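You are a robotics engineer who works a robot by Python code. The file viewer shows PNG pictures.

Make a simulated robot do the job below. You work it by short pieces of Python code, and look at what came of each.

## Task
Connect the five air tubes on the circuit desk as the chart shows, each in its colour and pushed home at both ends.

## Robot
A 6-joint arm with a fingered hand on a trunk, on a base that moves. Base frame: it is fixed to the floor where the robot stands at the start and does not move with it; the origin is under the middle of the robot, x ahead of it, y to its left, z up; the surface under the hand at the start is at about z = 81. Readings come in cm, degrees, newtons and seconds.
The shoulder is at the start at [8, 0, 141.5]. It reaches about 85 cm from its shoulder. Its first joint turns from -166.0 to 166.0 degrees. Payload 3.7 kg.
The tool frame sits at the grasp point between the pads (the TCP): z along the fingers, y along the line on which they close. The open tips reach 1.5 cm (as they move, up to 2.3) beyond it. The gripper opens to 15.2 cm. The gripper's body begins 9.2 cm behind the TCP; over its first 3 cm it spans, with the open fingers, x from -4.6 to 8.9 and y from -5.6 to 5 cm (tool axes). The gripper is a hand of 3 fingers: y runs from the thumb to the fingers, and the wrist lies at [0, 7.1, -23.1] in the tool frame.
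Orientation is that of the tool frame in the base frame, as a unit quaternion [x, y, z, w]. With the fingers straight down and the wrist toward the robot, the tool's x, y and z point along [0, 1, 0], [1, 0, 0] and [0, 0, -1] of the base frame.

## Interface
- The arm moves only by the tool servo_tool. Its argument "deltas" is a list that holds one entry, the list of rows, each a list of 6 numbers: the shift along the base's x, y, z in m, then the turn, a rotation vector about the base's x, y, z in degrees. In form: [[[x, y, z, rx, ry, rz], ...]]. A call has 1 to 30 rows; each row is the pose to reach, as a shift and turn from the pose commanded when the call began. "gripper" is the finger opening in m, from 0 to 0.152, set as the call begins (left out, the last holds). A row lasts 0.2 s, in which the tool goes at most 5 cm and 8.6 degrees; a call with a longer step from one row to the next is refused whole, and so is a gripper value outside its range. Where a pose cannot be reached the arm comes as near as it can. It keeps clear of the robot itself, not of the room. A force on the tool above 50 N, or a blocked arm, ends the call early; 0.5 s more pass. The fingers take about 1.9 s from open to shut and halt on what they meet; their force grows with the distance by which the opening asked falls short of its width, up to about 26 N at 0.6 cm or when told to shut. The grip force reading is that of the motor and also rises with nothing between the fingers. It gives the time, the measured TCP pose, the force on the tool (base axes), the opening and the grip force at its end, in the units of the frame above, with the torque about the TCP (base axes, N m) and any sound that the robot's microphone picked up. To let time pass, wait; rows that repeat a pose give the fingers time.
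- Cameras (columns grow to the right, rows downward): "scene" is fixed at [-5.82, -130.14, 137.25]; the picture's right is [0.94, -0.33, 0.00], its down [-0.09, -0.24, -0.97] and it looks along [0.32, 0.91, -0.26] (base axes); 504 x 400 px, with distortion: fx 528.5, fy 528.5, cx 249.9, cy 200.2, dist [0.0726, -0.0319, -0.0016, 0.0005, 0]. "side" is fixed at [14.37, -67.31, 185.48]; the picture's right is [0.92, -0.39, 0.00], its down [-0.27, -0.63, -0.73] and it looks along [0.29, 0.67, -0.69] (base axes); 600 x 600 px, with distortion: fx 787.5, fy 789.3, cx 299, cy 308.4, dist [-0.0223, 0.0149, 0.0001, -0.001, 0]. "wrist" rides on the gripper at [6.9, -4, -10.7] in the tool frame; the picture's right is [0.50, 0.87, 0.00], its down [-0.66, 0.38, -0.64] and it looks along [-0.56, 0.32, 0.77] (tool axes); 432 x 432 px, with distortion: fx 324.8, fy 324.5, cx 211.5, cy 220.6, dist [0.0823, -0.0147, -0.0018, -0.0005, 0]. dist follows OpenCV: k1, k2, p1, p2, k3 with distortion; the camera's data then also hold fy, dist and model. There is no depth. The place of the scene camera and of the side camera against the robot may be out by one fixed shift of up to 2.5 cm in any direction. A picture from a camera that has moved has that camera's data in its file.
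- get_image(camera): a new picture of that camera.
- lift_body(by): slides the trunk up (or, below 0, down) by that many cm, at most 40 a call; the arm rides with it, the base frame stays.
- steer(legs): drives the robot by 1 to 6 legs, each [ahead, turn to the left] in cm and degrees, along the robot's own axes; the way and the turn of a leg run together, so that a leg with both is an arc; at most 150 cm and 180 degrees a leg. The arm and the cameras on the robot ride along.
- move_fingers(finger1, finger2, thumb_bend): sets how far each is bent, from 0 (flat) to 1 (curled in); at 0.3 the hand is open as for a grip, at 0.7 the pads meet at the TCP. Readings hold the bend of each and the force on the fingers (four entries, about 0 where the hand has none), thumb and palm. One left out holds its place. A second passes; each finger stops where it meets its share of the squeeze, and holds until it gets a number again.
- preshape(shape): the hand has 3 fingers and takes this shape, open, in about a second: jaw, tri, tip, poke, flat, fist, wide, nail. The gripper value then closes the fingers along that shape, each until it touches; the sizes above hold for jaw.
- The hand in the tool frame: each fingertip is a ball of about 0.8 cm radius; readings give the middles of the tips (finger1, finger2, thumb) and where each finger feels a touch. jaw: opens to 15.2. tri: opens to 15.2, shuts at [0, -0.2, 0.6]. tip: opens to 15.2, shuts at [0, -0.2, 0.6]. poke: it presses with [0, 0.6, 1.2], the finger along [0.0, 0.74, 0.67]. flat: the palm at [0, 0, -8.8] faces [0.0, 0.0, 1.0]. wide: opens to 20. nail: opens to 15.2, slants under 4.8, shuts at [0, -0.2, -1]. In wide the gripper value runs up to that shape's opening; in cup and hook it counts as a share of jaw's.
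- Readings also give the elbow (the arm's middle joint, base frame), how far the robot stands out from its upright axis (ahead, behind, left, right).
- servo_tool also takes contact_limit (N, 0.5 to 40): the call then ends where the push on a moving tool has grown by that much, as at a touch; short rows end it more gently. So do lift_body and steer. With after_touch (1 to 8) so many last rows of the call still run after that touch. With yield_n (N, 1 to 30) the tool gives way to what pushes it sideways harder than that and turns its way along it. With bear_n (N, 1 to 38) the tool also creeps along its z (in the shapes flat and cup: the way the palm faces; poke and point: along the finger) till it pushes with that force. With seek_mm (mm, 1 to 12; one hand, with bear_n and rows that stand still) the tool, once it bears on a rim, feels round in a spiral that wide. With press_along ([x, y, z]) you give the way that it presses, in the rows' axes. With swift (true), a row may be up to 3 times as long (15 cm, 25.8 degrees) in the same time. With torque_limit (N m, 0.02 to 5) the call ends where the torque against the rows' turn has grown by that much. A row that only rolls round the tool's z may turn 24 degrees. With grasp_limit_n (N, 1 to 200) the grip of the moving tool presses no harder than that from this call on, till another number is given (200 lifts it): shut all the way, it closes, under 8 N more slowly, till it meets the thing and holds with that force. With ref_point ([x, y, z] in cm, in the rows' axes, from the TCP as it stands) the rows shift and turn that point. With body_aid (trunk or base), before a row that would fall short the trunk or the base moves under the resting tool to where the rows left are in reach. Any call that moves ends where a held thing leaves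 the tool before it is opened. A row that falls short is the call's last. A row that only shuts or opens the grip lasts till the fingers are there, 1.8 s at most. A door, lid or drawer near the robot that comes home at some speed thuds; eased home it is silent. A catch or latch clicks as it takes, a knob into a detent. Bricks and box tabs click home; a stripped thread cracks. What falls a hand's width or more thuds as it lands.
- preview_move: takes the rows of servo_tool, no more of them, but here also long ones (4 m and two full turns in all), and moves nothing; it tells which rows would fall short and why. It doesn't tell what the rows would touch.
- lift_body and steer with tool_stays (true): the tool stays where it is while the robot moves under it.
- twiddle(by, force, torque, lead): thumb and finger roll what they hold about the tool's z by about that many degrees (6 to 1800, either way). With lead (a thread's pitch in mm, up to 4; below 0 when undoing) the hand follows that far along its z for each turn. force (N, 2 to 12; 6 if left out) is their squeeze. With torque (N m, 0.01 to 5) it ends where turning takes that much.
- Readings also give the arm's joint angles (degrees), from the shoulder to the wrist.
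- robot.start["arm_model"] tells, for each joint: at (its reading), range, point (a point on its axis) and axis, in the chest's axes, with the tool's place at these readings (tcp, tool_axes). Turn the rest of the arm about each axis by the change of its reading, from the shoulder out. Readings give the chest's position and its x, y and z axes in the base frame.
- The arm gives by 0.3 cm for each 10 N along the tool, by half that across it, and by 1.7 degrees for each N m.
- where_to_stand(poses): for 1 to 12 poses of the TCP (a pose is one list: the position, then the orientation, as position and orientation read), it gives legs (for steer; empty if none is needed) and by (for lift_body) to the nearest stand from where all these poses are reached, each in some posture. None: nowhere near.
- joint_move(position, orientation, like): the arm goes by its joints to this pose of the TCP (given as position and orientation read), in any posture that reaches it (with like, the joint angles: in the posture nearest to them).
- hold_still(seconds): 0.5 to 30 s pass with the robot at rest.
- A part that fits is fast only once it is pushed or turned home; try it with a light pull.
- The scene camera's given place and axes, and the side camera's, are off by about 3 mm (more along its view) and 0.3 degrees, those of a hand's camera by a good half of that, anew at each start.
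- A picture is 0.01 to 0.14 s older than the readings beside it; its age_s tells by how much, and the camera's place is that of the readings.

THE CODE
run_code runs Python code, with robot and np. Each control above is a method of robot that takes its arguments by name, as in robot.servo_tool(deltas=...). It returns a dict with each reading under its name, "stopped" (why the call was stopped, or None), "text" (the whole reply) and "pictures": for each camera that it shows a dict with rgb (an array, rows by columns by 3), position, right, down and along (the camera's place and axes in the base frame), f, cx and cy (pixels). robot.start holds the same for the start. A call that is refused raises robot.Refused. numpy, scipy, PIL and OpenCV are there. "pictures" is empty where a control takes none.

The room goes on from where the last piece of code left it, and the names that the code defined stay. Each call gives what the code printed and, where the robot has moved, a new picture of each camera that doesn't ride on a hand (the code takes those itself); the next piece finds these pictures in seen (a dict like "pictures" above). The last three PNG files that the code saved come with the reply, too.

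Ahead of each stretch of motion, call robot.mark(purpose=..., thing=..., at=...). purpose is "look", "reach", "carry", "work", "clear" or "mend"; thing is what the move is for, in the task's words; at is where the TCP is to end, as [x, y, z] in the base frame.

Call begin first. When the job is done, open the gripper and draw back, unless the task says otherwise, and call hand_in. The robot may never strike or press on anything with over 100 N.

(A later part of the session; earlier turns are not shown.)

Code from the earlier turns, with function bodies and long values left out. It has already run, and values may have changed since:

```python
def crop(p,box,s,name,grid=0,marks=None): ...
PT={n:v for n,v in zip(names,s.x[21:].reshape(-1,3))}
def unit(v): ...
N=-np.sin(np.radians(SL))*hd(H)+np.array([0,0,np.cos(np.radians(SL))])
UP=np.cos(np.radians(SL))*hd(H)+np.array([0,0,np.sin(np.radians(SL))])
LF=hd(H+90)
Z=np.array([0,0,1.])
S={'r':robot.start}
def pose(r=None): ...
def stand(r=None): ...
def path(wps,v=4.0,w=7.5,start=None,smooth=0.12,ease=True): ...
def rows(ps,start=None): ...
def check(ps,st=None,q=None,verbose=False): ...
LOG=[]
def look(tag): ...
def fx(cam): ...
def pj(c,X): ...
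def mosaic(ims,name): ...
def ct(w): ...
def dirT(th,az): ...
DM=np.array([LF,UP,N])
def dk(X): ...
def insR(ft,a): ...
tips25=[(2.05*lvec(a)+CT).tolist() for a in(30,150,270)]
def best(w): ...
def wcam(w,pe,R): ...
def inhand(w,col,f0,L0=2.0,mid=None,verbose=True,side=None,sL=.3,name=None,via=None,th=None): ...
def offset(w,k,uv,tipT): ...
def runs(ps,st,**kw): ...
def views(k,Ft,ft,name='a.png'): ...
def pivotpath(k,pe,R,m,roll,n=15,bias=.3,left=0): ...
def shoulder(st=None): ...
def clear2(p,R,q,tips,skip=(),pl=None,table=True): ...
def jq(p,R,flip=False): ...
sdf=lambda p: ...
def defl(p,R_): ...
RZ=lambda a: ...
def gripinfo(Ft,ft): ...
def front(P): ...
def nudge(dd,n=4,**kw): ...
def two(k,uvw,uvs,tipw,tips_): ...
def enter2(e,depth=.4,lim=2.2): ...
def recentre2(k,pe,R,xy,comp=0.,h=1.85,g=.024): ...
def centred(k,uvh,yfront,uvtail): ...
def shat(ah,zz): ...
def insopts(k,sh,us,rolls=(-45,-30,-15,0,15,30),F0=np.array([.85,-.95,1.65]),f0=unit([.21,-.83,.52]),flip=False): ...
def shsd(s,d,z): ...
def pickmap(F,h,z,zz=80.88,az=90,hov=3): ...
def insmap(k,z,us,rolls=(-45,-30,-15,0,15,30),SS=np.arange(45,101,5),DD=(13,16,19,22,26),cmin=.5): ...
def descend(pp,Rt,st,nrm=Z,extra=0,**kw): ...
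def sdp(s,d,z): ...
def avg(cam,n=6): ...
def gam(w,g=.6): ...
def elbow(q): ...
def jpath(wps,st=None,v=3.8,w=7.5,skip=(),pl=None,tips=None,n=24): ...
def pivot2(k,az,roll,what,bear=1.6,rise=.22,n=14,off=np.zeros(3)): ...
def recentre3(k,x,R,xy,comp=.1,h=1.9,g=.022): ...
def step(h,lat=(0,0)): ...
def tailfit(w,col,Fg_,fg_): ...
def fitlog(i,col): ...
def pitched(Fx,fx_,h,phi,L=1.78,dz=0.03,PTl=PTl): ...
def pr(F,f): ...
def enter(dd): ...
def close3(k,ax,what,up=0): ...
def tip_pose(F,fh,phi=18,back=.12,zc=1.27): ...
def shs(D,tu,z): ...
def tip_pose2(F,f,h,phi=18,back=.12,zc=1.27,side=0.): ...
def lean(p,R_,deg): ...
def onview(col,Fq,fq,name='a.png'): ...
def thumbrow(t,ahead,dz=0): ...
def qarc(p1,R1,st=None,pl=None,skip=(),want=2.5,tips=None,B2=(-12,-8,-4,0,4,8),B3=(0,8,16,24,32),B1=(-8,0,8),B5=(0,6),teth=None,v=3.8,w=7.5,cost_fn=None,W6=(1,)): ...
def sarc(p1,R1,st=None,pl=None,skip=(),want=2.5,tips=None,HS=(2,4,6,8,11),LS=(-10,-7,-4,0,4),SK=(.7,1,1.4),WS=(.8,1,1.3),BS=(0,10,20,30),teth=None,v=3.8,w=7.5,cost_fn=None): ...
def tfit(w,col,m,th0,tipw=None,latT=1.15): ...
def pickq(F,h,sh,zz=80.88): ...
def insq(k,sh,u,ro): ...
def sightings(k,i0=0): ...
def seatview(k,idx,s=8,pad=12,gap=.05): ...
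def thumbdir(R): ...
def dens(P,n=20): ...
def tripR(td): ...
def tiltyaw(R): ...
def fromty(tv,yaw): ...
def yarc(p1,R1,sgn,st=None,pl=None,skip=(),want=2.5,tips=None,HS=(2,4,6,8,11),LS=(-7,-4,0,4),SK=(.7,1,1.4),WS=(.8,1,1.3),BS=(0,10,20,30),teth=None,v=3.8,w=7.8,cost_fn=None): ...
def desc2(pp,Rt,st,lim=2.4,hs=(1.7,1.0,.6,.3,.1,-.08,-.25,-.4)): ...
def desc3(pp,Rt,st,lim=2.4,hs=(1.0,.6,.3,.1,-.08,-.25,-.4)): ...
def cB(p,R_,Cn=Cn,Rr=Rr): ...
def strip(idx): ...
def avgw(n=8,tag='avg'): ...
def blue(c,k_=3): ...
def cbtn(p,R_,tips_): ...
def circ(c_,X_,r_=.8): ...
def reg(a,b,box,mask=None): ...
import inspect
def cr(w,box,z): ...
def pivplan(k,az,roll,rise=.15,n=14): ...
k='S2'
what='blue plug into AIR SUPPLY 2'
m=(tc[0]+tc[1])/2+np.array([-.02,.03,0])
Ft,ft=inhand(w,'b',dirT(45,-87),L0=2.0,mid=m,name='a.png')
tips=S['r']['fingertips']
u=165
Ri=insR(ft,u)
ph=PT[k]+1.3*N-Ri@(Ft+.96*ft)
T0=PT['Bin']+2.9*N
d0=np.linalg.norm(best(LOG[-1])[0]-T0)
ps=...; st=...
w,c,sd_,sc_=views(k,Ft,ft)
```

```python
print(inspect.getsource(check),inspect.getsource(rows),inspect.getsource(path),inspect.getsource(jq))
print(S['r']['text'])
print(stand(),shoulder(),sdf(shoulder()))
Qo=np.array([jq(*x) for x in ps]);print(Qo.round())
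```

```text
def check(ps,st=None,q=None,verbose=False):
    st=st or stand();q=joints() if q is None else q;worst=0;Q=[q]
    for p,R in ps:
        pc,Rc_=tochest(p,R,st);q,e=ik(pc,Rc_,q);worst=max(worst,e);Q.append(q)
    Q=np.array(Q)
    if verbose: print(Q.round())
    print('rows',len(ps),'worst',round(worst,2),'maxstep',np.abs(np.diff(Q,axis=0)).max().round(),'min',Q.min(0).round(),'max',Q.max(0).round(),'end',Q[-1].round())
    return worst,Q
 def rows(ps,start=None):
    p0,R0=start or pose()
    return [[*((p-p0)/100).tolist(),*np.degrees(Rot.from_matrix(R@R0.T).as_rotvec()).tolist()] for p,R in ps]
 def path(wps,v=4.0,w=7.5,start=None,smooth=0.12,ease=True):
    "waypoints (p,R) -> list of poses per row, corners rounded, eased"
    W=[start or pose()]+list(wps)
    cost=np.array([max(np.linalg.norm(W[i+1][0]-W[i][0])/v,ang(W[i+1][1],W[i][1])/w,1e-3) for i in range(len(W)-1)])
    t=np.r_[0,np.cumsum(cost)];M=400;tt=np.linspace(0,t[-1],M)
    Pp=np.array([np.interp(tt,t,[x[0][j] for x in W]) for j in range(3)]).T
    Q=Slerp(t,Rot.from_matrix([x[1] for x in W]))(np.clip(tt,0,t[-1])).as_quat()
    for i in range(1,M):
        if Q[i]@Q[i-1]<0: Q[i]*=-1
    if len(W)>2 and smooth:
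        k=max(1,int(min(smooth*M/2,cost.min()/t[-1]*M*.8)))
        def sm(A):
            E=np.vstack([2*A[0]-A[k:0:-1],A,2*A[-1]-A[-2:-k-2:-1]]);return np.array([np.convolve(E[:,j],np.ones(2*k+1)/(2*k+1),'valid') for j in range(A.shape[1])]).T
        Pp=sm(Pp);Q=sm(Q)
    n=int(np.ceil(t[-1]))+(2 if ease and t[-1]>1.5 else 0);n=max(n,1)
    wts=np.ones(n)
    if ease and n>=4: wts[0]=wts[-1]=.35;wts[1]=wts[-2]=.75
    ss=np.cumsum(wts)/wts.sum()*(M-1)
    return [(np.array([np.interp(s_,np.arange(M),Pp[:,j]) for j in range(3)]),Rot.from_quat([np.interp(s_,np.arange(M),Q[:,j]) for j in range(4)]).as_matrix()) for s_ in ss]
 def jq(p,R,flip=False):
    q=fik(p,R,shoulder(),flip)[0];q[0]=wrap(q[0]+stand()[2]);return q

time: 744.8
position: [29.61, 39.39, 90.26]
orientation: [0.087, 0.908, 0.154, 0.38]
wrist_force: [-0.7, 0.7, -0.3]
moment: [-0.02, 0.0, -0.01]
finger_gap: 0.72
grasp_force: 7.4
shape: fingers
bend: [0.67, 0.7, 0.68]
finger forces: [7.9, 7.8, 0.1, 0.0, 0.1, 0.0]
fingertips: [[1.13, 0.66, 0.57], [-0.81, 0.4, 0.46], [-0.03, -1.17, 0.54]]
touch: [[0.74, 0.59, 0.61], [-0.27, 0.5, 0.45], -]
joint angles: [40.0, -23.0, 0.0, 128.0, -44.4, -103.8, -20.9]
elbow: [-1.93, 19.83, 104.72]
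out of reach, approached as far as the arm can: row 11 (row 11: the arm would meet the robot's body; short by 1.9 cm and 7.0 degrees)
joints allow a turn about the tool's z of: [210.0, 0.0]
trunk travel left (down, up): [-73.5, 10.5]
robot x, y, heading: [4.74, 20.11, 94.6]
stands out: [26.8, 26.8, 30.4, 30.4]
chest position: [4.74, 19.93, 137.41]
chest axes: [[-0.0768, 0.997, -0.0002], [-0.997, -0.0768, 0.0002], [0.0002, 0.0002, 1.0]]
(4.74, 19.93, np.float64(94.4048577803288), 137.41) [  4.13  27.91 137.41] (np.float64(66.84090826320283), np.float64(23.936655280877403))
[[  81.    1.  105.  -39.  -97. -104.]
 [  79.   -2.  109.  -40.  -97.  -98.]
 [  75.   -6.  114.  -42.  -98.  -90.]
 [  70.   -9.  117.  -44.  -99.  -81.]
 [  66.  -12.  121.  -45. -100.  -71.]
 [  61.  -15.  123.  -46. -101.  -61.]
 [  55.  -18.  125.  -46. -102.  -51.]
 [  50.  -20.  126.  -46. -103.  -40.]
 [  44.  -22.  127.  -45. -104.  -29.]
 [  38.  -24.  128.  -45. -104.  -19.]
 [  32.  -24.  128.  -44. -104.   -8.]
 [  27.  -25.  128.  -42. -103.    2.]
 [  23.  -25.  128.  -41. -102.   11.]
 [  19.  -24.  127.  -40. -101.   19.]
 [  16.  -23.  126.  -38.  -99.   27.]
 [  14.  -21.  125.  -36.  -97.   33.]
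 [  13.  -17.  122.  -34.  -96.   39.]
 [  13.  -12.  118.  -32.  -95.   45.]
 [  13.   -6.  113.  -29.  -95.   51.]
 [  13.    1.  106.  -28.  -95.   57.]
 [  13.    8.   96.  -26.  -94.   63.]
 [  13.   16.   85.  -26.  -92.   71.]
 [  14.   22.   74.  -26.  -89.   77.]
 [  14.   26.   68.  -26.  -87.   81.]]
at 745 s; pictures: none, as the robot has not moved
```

```python
w=look('mid');st=best(w);T=np.linspace(0,1,15)[1:]
t0,y0=tiltyaw(st[1]);t1,y1=tiltyaw(Ri);dy=-((y0-y1)%360);print(t0,y0,t1,y1,dy)
sd_dir=sdp(1,0,0)-sdp(0,0,0);dd_dir=sdp(0,1,0)-sdp(0,0,0);print(sd_dir,dd_dir)
def mk(x):
    hh,ll,sk,bs,bt,ws,sk2=x
    return [(st[0]+(ph-st[0])*t+Z*hh*np.sin(np.pi*t**sk)+dd_dir*ll*np.sin(np.pi*t**sk2),fromty(t0+(t1-t0)*t+(sd_dir*np.radians(bs)+dd_dir*np.radians(bt))*np.sin(np.pi*t**.8),y0+dy*t**ws)) for t in T]
def costf(x,verbose=False):
    W=mk(x);Qs=np.array([jq(*a) for a in W])
    if np.isnan(Qs).any(): return 1e3
    el=np.sin(np.radians(-Qs[:,1]))*np.cos(np.radians(Qs[:,0]))
    P=np.vstack([st[0]]+[p for p,_ in W]);ln=np.linalg.norm(np.diff(P,axis=0),axis=1).sum()
    tl=dk(np.array([p+R_@(Ft-2.8*ft) for p,R_ in W]))
    cl=np.array([clear2(p,R_,q,tips,[k],(Ft,ft))[0] for (p,R_),q in zip(W,Qs)]);need=np.minimum(2.5,2+.3*np.linalg.norm(P[1:]-P[-1],axis=1))
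    pen=np.maximum(el-.285,0).max()*400+np.maximum(-111-Qs[:,4],0).max()*3+np.maximum(need-cl,0).max()*20+np.maximum(tl[tl[:,0]<20,1]+13,0).max()*3+.03*(abs(x[3])+abs(x[4]))+np.maximum(Qs[:,2]-138,0).max()
    if verbose: print('el',el.round(2),'\nj5',Qs[:,4].round(),'\ncl',cl.round(1),'\ntail',tl.round().astype(int).tolist(),ln)
    return ln+pen
from scipy.optimize import differential_evolution
o=differential_evolution(costf,[(0,10),(-4,8),(.6,1.6),(-35,35),(-35,35),(.6,1.6),(.6,1.8)],maxiter=18,popsize=8,seed=1,polish=False)
print(o.x,o.fun);costf(o.x,True)
```

```text
[ 0.24 -0.81  0.  ] 79.06428046412029 [ 0.02 -1.16  0.  ] -0.42020268655423876 -79.48448315067452
[-0.22  0.97  0.  ] [-0.97 -0.22  0.  ]
[  0.78   2.28   1.    -0.35 -11.69   0.74   1.24] 34.23399170497202
el [ 0.28  0.27  0.25  0.23  0.2   0.16  0.11  0.06 -0.01 -0.08 -0.16 -0.24 -0.33 -0.42] 
j5 [-105. -106. -107. -107. -107. -106. -106. -105. -103. -101.  -99.  -96.  -92.  -87.] 
cl [7.1 5.4 4.1 3.1 2.8 3.3 2.7 2.9 3.8 3.8 4.4 3.1 2.5 2. ] 
tail [[5, -15, 7], [7, -14, 7], [10, -14, 7], [12, -14, 7], [14, -14, 8], [16, -13, 8], [18, -13, 8], [20, -13, 7], [23, -12, 7], [25, -11, 7], [27, -11, 6], [29, -10, 6], [32, -9, 6], [34, -8, 5]] 33.126479292555295
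at 745 s; pictures: none, as the robot has not moved
```

```python
x=o.x.copy();x[0]=1.8;x[1]=2.2;x[4]=-13;print(costf(x,True))
W=mk(x);W[-1]=(ph,Ri);ps=path(W,v=3.2,w=7.0,start=st);check(ps)
pv=robot.preview_move(deltas=[rows(ps,st)]);print(pv['text'])
```

```text
el [ 0.28  0.27  0.25  0.23  0.2   0.16  0.12  0.06 -0.01 -0.08 -0.15 -0.24 -0.32 -0.42] 
j5 [-105. -106. -107. -107. -107. -107. -107. -106. -104. -102. -100.  -97.  -92.  -87.] 
cl [7.  5.3 4.  3.  2.7 3.2 2.6 2.8 3.7 4.2 4.7 3.5 2.7 2. ] 
tail [[5, -15, 7], [7, -14, 8], [10, -14, 8], [12, -14, 8], [14, -13, 8], [16, -13, 8], [18, -13, 8], [20, -12, 8], [23, -12, 8], [25, -11, 8], [27, -10, 7], [29, -10, 6], [32, -9, 6], [34, -8, 5]] 33.29558938144597
35.485783894444126
rows 15 worst 0.0 maxstep 11.0 min [  14.  -23.   68.  -44. -107.  -21.] max [ 40.  26. 130. -19. -87.  81.] end [ 14.  26.  68. -26. -87.  81.]
every row is in reach
fingertips at the last pose, as now bent (base frame): [[30.3, 73.3, 90.9], [30.1, 71.3, 90.6], [29.5, 72.1, 89.1]]
at 745 s; pictures: scene, side
```

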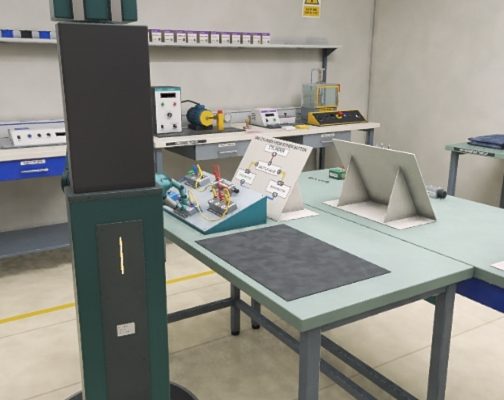

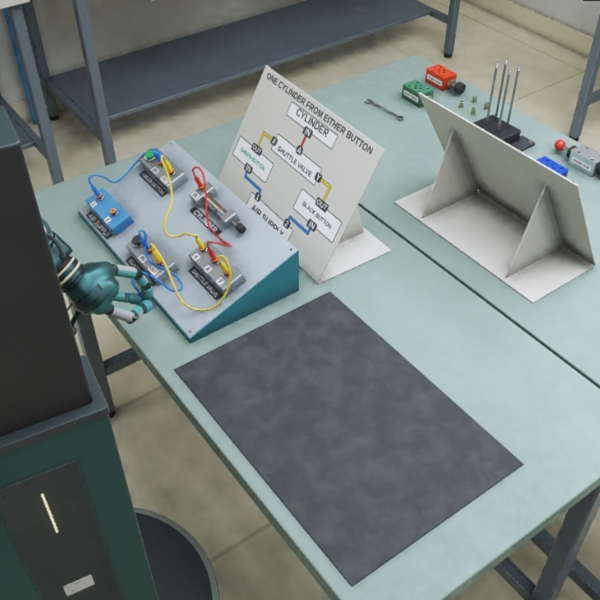

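```python
print(ph+np.array(tips)@Ri.T)
sd_=fx('side');sc_=fx('scene')
mosaic([crop(sd_,(110,220,220,330),8,None,10),crop(sc_,(155,170,225,240),12,None,10)],'a.png')
```

```text
[[30.28 73.26 90.86]
 [30.09 71.32 90.61]
 [29.53 72.13 89.16]]
at 745 s; pictures: a.png
```

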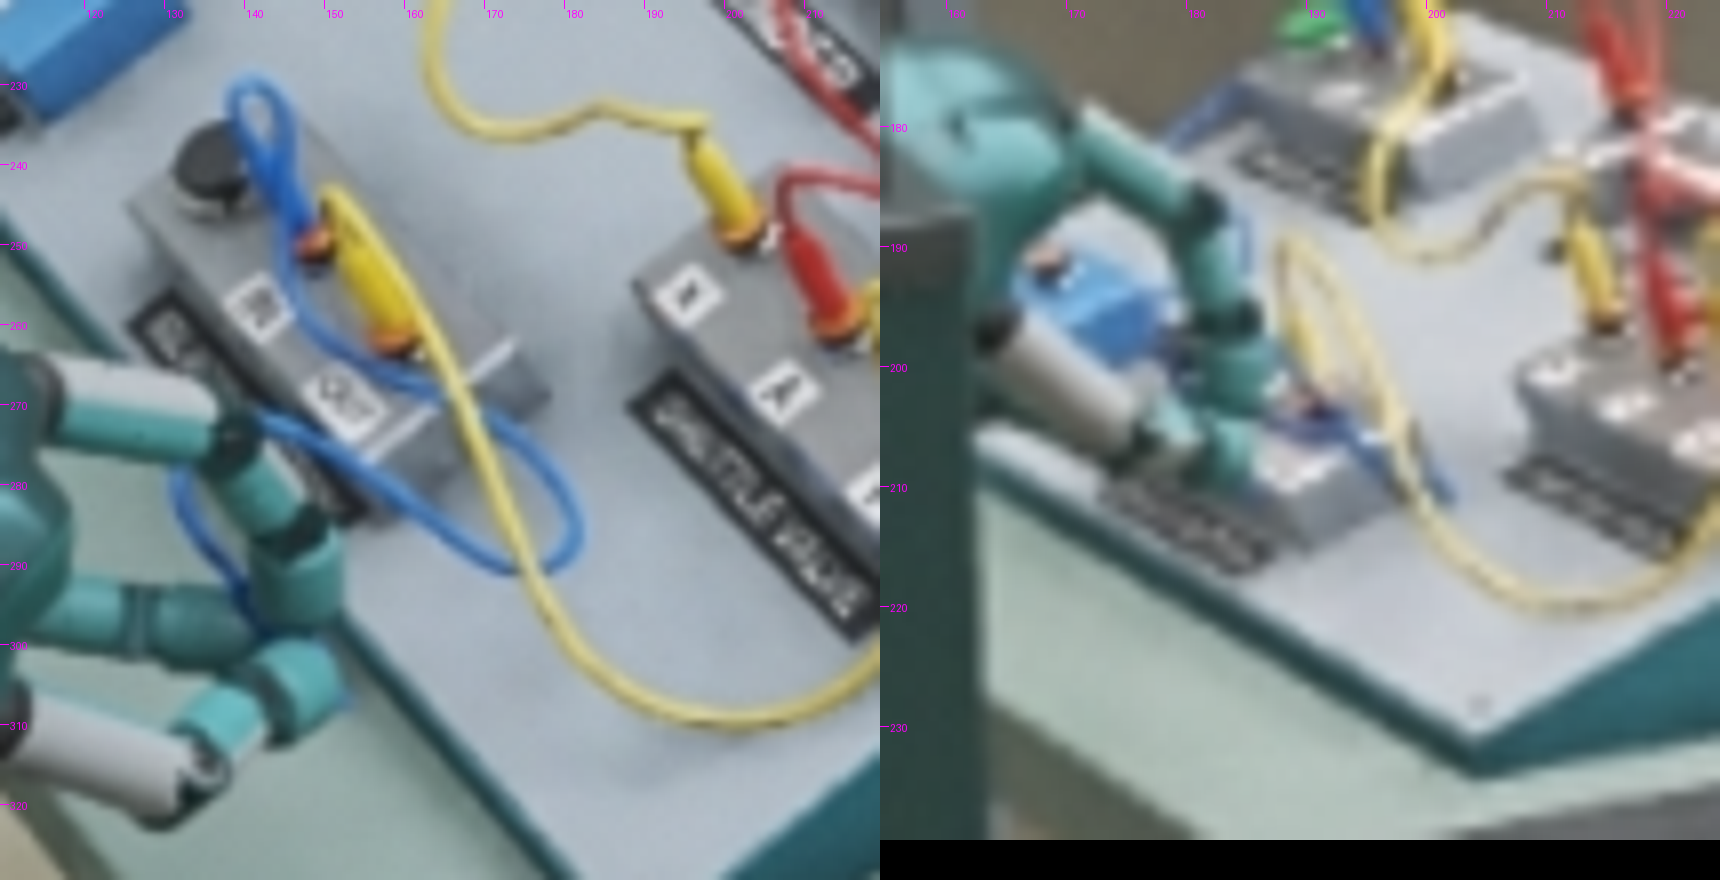

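```python
robot.mark(purpose='carry',thing=what,at=ph.tolist())
r=runs(ps,st)
w,c,sd_,sc_=views(k,Ft,ft)
crop(gam(w,.8),(0,0,432,432),2,'b.png')
```

```text
{'stopped': None, 'time': 748.2, 'position': [29.42, 71.98, 90.41], 'wrist_force': [0.4, -0.5, -0.6], 'moment': [0.01, 0.0, 0.02], 'finger_gap': 0.76, 'grasp_force': 7.5, 'bend': [0.67, 0.71, 0.68], 'finger forces': [8.1, 8.0, 0.0, 0.0, 0.0, 0.1], 'fingertips': [[1.3, 0.68, 0.79], [-0.81, 0.39, 0.43], [-0.03, -1.17, 0.54]], 'joint angles': [13.4, 25.4, 0.0, 67.3, -26.4, -87.1, 80.9]}
  > touch: [[0.71, 0.71, 0.68], [-0.18, 0.47, 0.53], -]
  > joints allow a turn about the tool's z of: [80.0, -60.0]
tip-port (a,b,h) [-0.15 -0.17  1.21] dir [-0.01  0.01 -1.  ]
[[185.2, 151.8], [198.0, 167.0], [173.4, 130.0]]
[[109.3, 207.5], [107.2, 204.5], [112.3, 210.4]]
[[167.0, 188.3], [166.1, 186.2], [168.3, 190.7]]
at 748 s; pictures: scene, side, a.png, b.png
```

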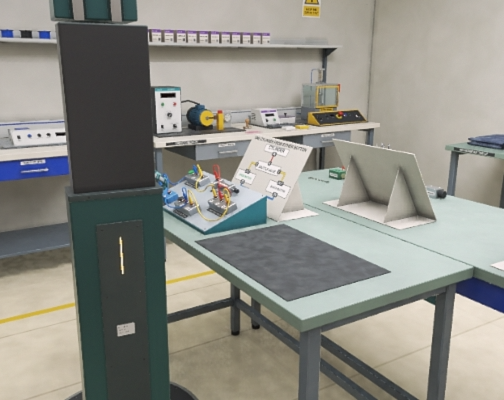

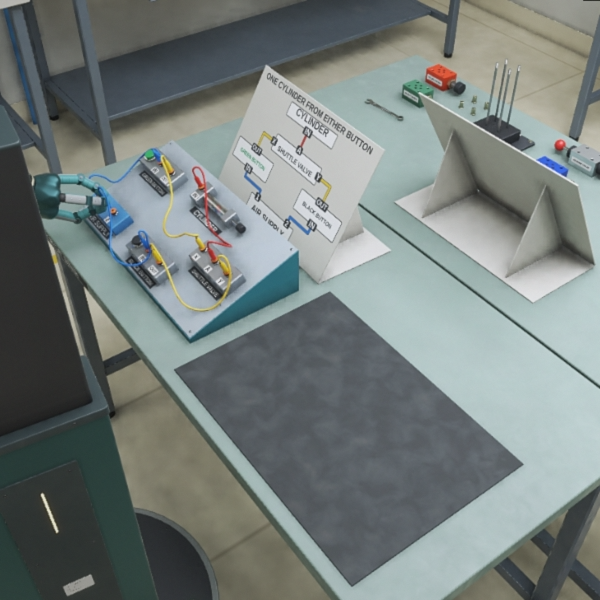

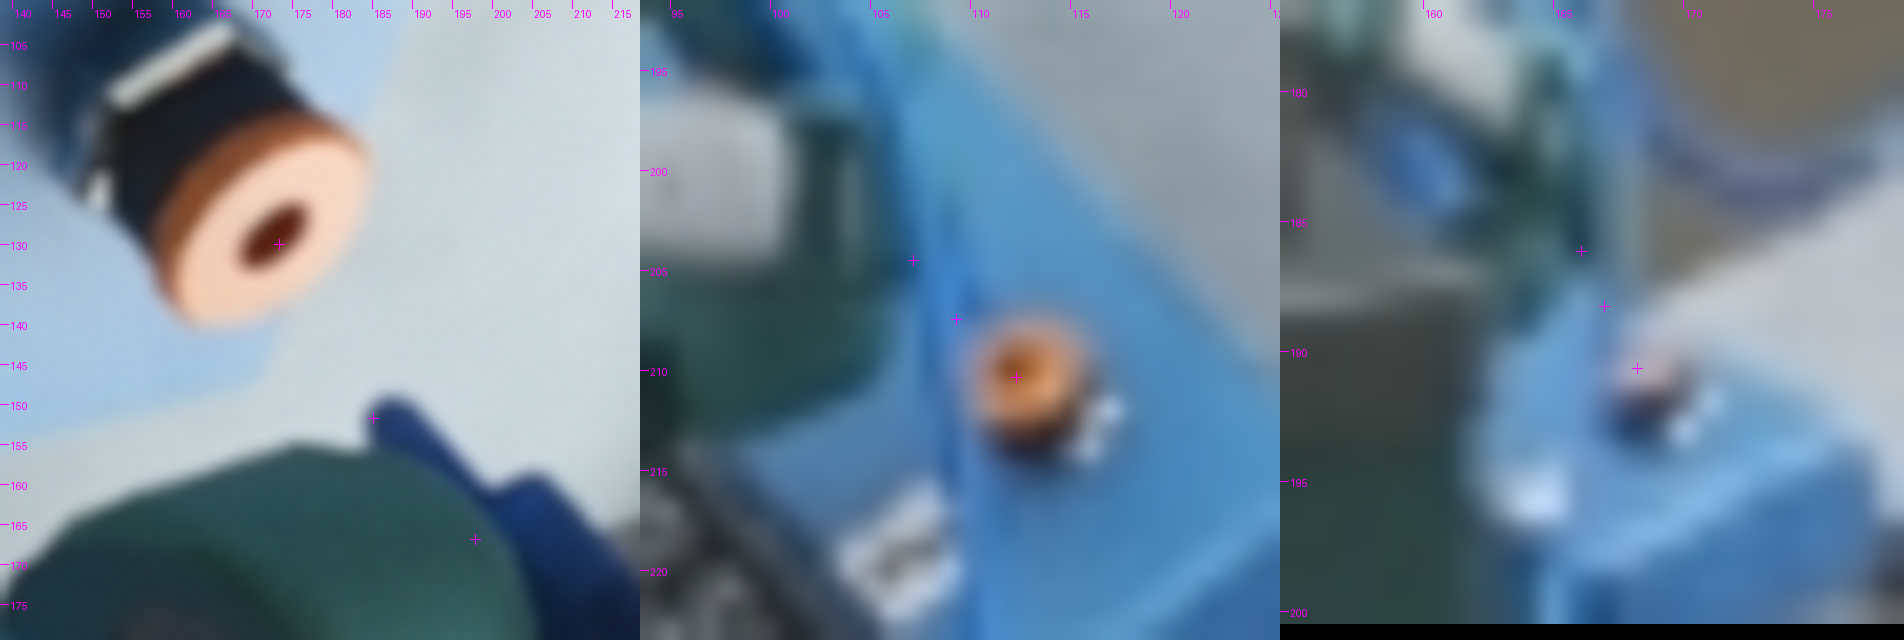

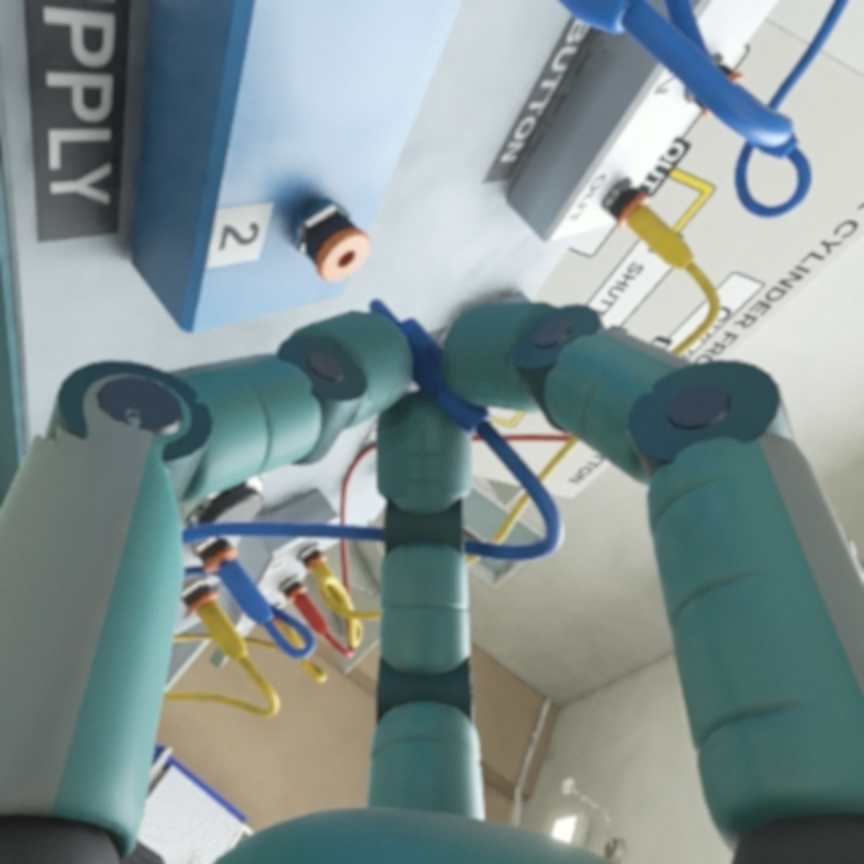

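```python
w=avgw(4,'at S2');tc=np.array(S['r']['fingertips']);m=np.array([.24,.57,.6])
Ft,ft=inhand(w,'b',dirT(47,-85),L0=1.95,mid=m,name='a.png');gripinfo(Ft,ft)
tipT=Ft+.96*ft;print(tipT,pj(ct(w),tipT))
e,x,R=offset(w,k,np.array([172.6,129.0]),tipT);print((R@ft)@DM.T)
crop(gam(w,.8),(150,100,215,175),12,'b.png',5,marks=pj(ct(w),[tipT,Ft]))
sd_=avg('side',8) if False else fx('side')
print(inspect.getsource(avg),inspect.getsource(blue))
```

```text
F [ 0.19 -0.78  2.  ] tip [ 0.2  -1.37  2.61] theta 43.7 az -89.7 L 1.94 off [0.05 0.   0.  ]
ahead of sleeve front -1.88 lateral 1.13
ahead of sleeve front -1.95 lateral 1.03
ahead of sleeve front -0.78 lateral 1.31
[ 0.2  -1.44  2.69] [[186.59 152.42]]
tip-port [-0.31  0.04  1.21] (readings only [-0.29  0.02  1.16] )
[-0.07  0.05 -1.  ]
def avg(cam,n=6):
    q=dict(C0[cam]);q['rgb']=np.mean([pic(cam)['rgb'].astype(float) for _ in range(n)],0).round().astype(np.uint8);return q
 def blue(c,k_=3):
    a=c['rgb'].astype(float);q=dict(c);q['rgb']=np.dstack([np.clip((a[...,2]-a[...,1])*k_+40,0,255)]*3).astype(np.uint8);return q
at 748 s; pictures: a.png, b.png
```

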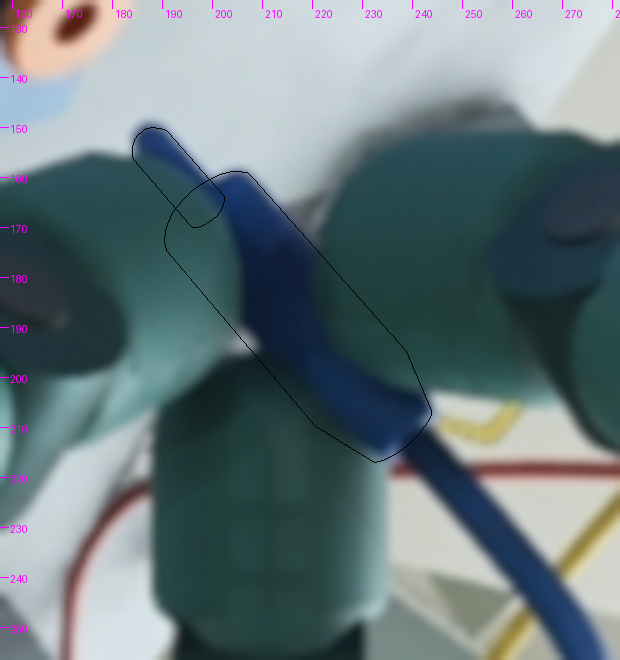

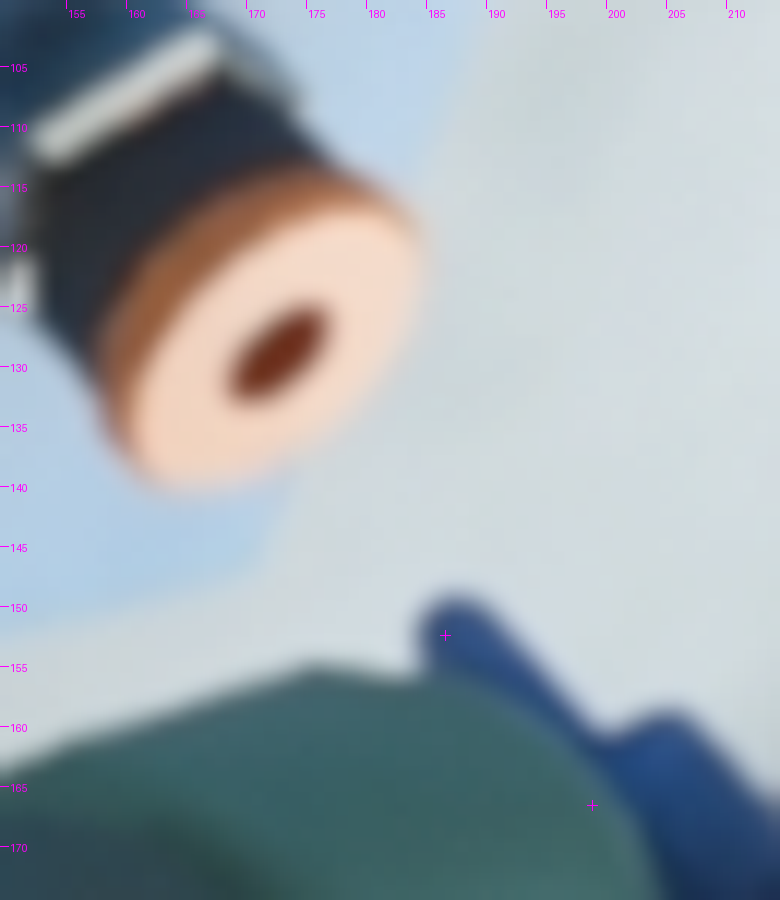

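```python
cw=ct(w);rayT=unit(tipT-cw['position']);print('ray',rayT,(R@rayT)@DM.T)
tipT=tipT-.09*rayT;Ft=tipT-.96*ft;print(tipT)
e,x,R=offset(w,k,np.array([172.6,129.0]),tipT)
robot.mark(purpose='work',thing=what,at=(pose()[0]-1.5*N).tolist())
r=nudge([-e[0],-e[1],-(e[2]-.45)])
w=avgw(4,'at S2');crop(gam(w,.8),(150,110,215,175),12,'b.png',5,marks=pj(ct(w),[tipT,Ft]))
sd_=avg('side',6);pe,R=best(w);M=np.array([pe+R@tipT,pe+R@Ft,PT[k]]);crop(sd_,(95,192,125,222),24,'a.png',5,marks=pj(sd_,M))
```

```text
ray [-0.44  0.17  0.88] [-0.62  0.65 -0.44]
[ 0.24 -1.46  2.61]
tip-port [-0.26 -0.02  1.25] (readings only [-0.23 -0.04  1.2 ] )
{'stopped': None, 'time': 749.2, 'position': [29.66, 72.35, 89.51], 'wrist_force': [0.1, -0.1, -0.2], 'moment': [0.0, 0.01, -0.01], 'finger_gap': 0.76, 'grasp_force': 7.7, 'bend': [0.67, 0.71, 0.68], 'finger forces': [8.0, 8.2, 0.1, 0.1, 0.1, 0.0], 'fingertips': [[1.3, 0.68, 0.79], [-0.81, 0.39, 0.43], [-0.03, -1.17, 0.54]], 'joint angles': [13.7, 26.3, 0.0, 64.5, -26.3, -85.1, 81.3]}
  > touch: [[0.66, 0.72, 0.72], [-0.19, 0.54, 0.49], -]
  > joints allow a turn about the tool's z of: [80.0, -50.0]
at 749 s; pictures: scene, side, b.png, a.png
```

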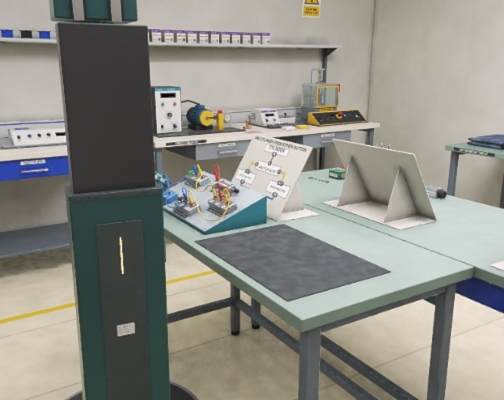

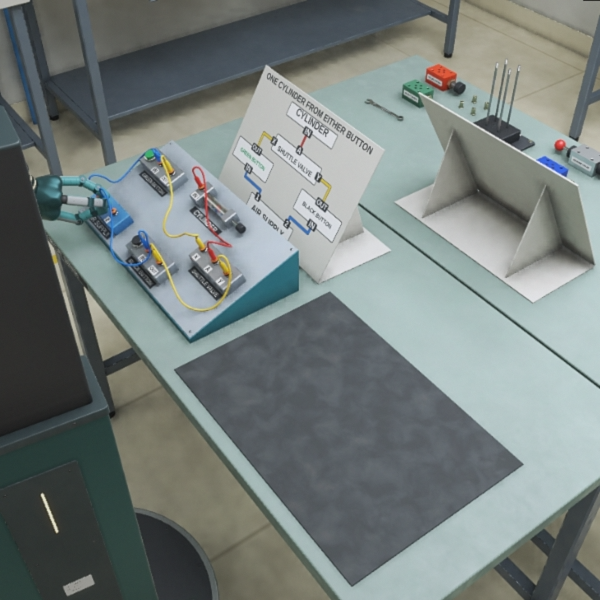

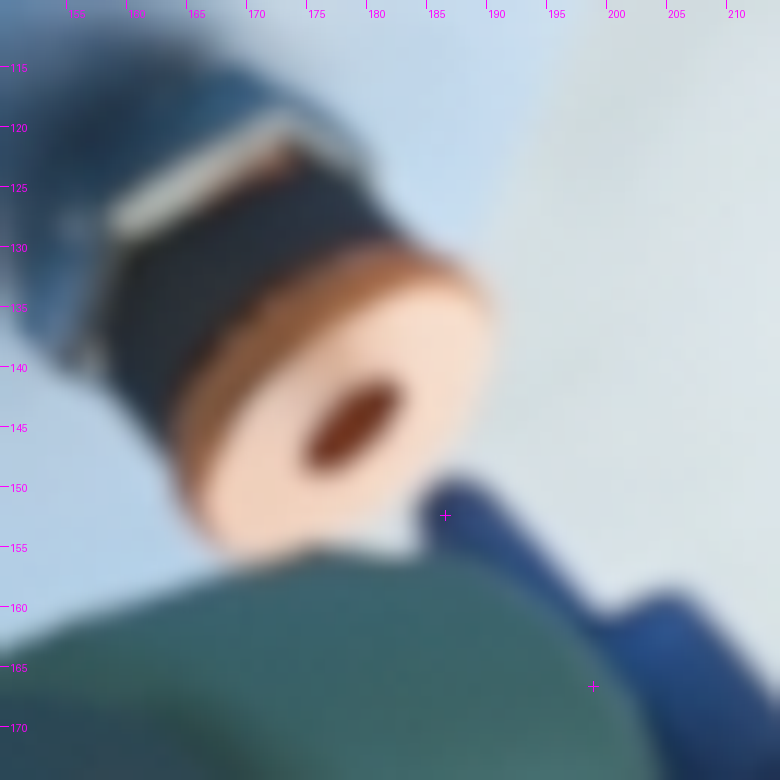

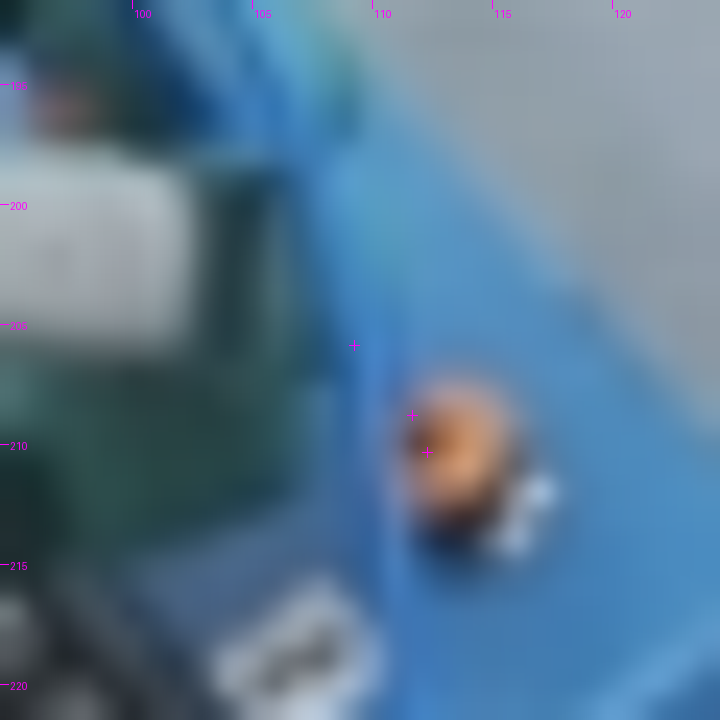

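```python
e,x,R=offset(w,k,np.array([178.9,145.0]),tipT)
cw=wcam(w,x,R)
# apparent ring size as a check of the distance
an=np.linspace(0,2*np.pi,40)
for rr in (.7,):
    ring=PT[k]+rr*(np.outer(np.cos(an),LF)+np.outer(np.sin(an),UP))
    crop(gam(w,.8),(155,120,200,165),18,'a.png',5,marks=pj(cw,ring))
print(pj(cw,[x+R@tipT+h*N for h in (0,-.2,-.4,-.6)]))
```

```text
tip-port [-0.02  0.09  0.49] (readings only [0.05 0.08 0.4 ] )
[[186.59 152.42]
 [183.99 149.34]
 [181.41 146.28]
 [178.84 143.23]]
at 749 s; pictures: a.png
```

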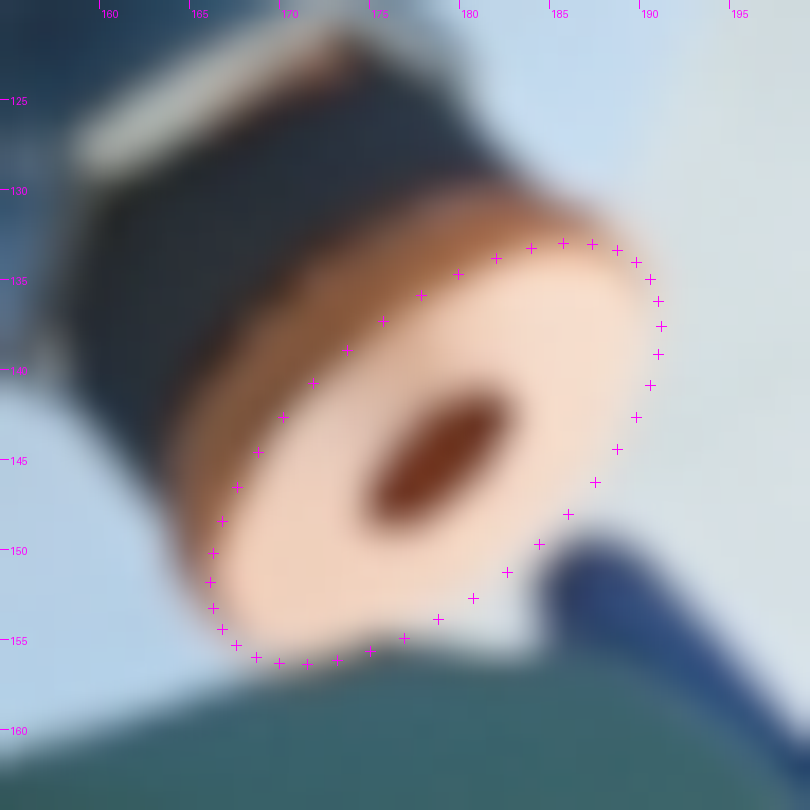

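```python
w0=w
f=enter([.01,-.09,-(.49+.22)])
w=avgw(4,'at S2');crop(gam(w,.8),(155,120,255,225),8,'a.png',5,marks=pj(ct(w),[tipT,Ft]))
print(reg(w0,w,(222,200,246,222)))
```

```text
{'stopped': None, 'time': 750.8, 'position': [29.82, 72.57, 89.19], 'wrist_force': [-0.6, -1.4, 2.7], 'moment': [0.0, -0.02, -0.04], 'finger_gap': 0.79, 'grasp_force': 8.0, 'bend': [0.66, 0.7, 0.68], 'finger forces': [7.5, 8.2, 0.0, 0.0, 0.0, 0.1], 'fingertips': [[1.24, 0.63, 0.8], [-0.68, 0.4, 0.78], [-0.03, -1.17, 0.54]], 'joint angles': [13.8, 26.7, 0.0, 62.4, -26.5, -83.5, 82.0]}
  > mean force: [-1.16, -0.65, 2.92]
  > touch: [[0.69, 0.77, 0.96], [-0.2, 0.56, 0.78], -]
  > joints allow a turn about the tool's z of: [80.0, -40.0]
force [-0.37 -0.2   3.18]
(array([ 1.47, -3.11]), 16.1)
at 751 s; pictures: scene, side, a.png
```

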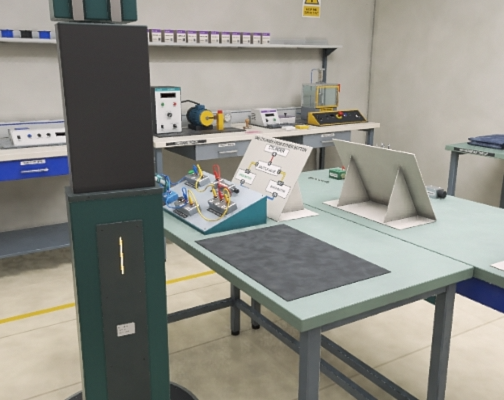

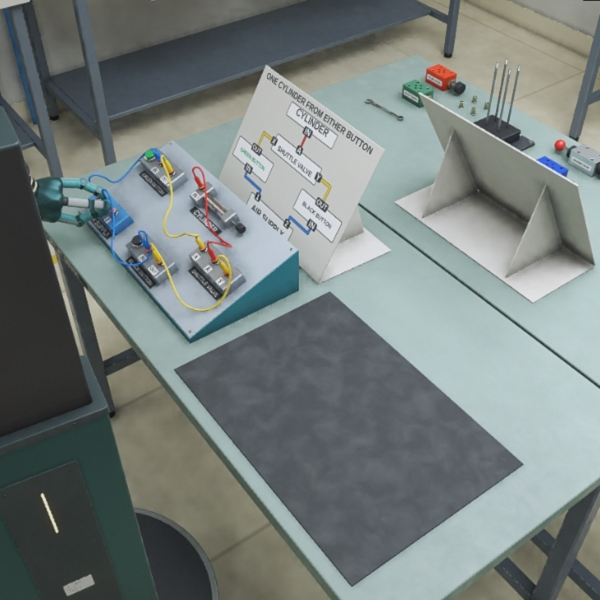

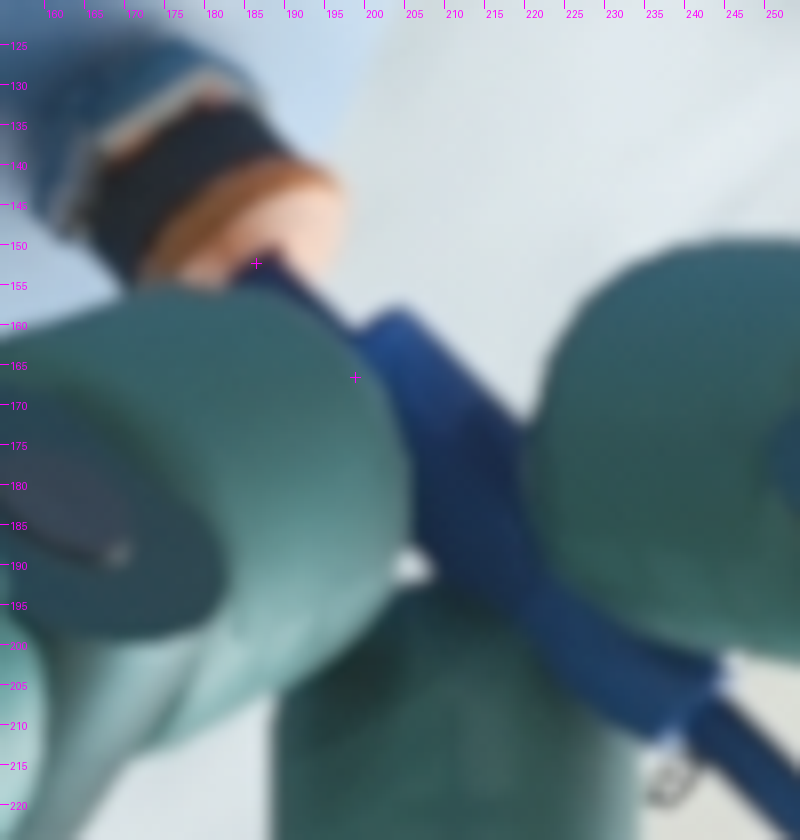

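```python
w0=w
f=step(-.2)
w=avgw(4,'at S2')
mosaic([crop(gam(w0,.8),(155,120,255,225),8,None,5),crop(gam(w,.8),(155,120,255,225),8,None,5)],'a.png')
print('tail',reg(w0,w,(226,198,246,216)),'port',reg(w0,w,(162,125,200,148)),'sleeve',reg(w0,w,(199,154,215,168)))
```

```text
{'stopped': None, 'time': 751.9, 'position': [29.54, 72.48, 88.97], 'wrist_force': [-2.6, -0.1, 5.2], 'moment': [-0.01, -0.04, 0.03], 'finger_gap': 0.79, 'grasp_force': 8.9, 'bend': [0.66, 0.7, 0.68], 'finger forces': [7.9, 8.6, 0.1, 0.0, 0.0, 0.0], 'fingertips': [[1.24, 0.63, 0.8], [-0.68, 0.4, 0.78], [-0.03, -1.17, 0.54]], 'joint angles': [13.7, 26.9, 0.0, 61.6, -26.6, -83.0, 82.4]}
  > mean force: [-1.96, -1.08, 5.35]
  > touch: [[0.75, 0.76, 0.87], [-0.23, 0.53, 0.8], -]
  > joints allow a turn about the tool's z of: [80.0, -40.0]
force [-0.61 -0.19  5.76]
tail (array([0.3 , 0.66]), 6.4) port (array([3.72, 2.78]), 6.0) sleeve (array([1.3 , 0.85]), 4.1)
at 752 s; pictures: scene, side, a.png
```

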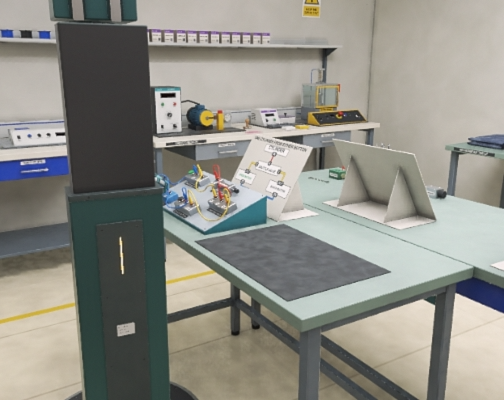

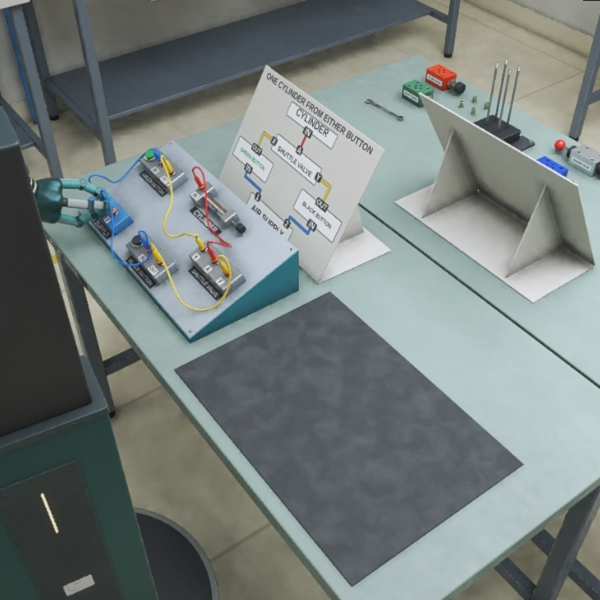

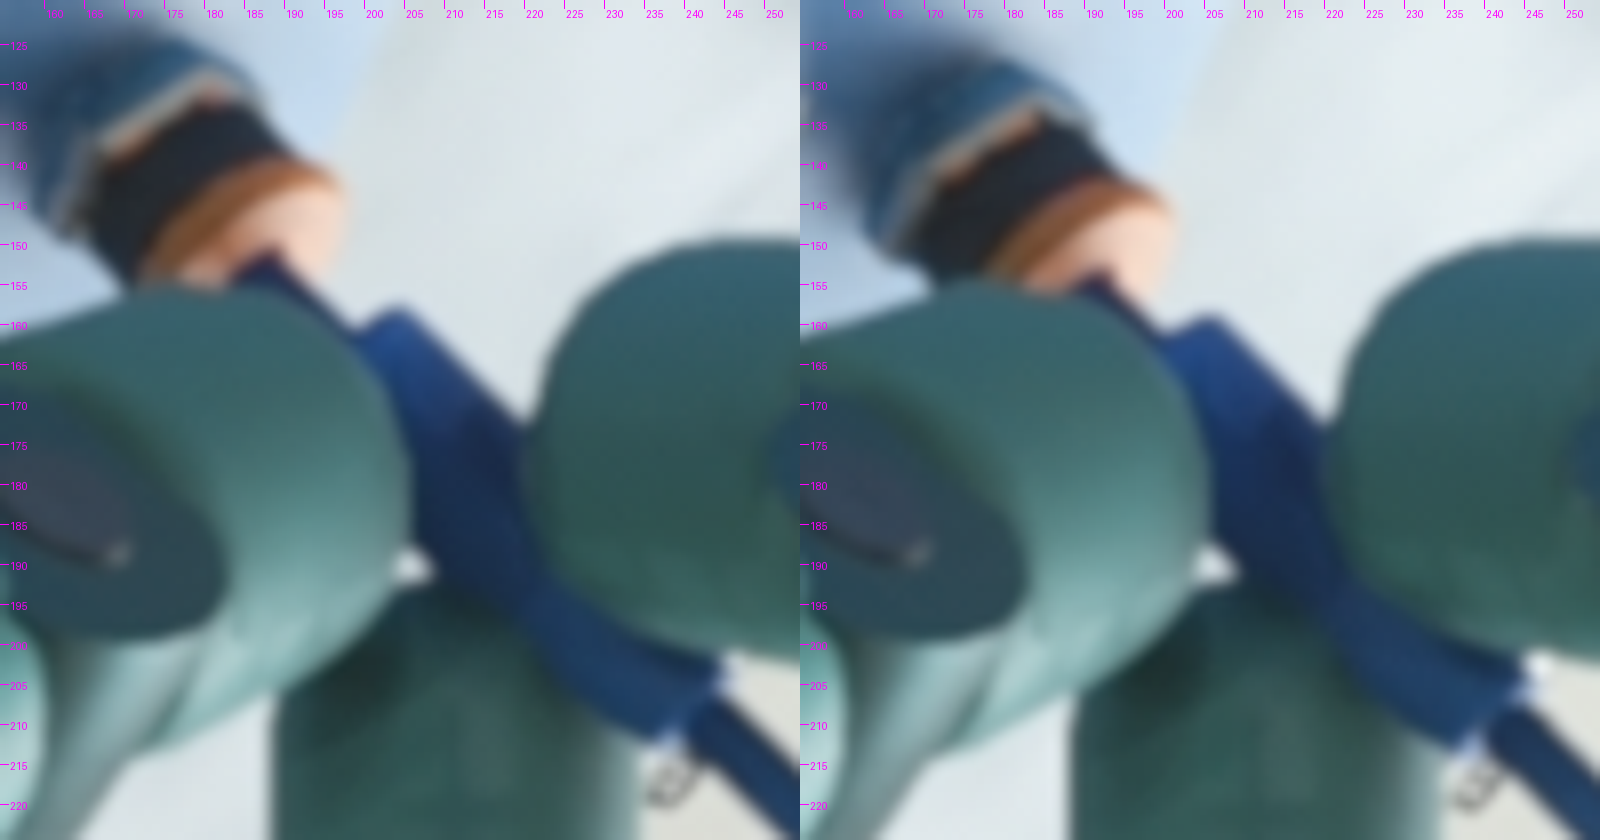

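```python
for roll in (-25,-35,-45):
    ps,m_,th=pivplan(k,90,roll)
    wv,Q=check(ps)
    print(roll,m_,th,thumbdir(ps[-1][1]),sorted(clear2(p,Rr,q,S['r']['fingertips'],[k]) for (p,Rr),q in zip(ps,Q[1:]))[:2], clear2(ps[-1][0],ps[-1][1],Q[-1],tips25,[k]),jq(ps[-1][0]+5*N,ps[-1][1]).round())
print(robot.preview_move(deltas=[rows(pivplan(k,90,-40)[0],best(LOG[-1]))])['text'])
```

```text
rows 15 worst 0.01 maxstep 4.0 min [ 14.  27.  62. -27. -97.  81.] max [ 35.  31.  74.  25. -83.  83.] end [ 35.  31.  74.  25. -97.  83.]
-25 [0.27 0.58 0.81] 47.62168196508035 144.2937603296804 [(np.float64(1.3095795471310303), 'archS1'), (np.float64(1.3175431293372462), 'archS1')] (np.float64(2.6801042340117585), 'box0') [  34.   31.   85.   26. -106.   89.]
rows 15 worst 0.01 maxstep 4.0 min [ 14.  27.  62. -27. -93.  82.] max [ 35.  31.  77.  26. -83.  91.] end [ 35.  29.  77.  26. -92.  91.]
-35 [0.27 0.58 0.81] 47.62168196508035 134.2937603296804 [(np.float64(1.233909867713576), 'archS1'), (np.float64(1.2462581851376628), 'archS1')] (np.float64(2.6801042340117522), 'box0') [  34.   29.   87.   26. -101.   97.]
rows 15 worst 0.0 maxstep 4.0 min [ 14.  27.  62. -27. -91.  82.] max [ 35.  32.  80.  25. -83.  99.] end [ 35.  27.  80.  25. -86.  99.]
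-45 [0.27 0.58 0.81] 47.62168196508035 124.29376032968041 [(np.float64(1.1618220382808888), 'archS1'), (np.float64(1.202422636321412), 'archS1')] (np.float64(2.46244277721018), 'S1') [ 34.  27.  90.  25. -95. 105.]
every row is in reach
fingertips at the last pose, as now bent (base frame): [[31.4, 73.4, 89.4], [30.1, 72.1, 89.0], [29.2, 73.6, 88.9]]
at 752 s; pictures: scene, side
```

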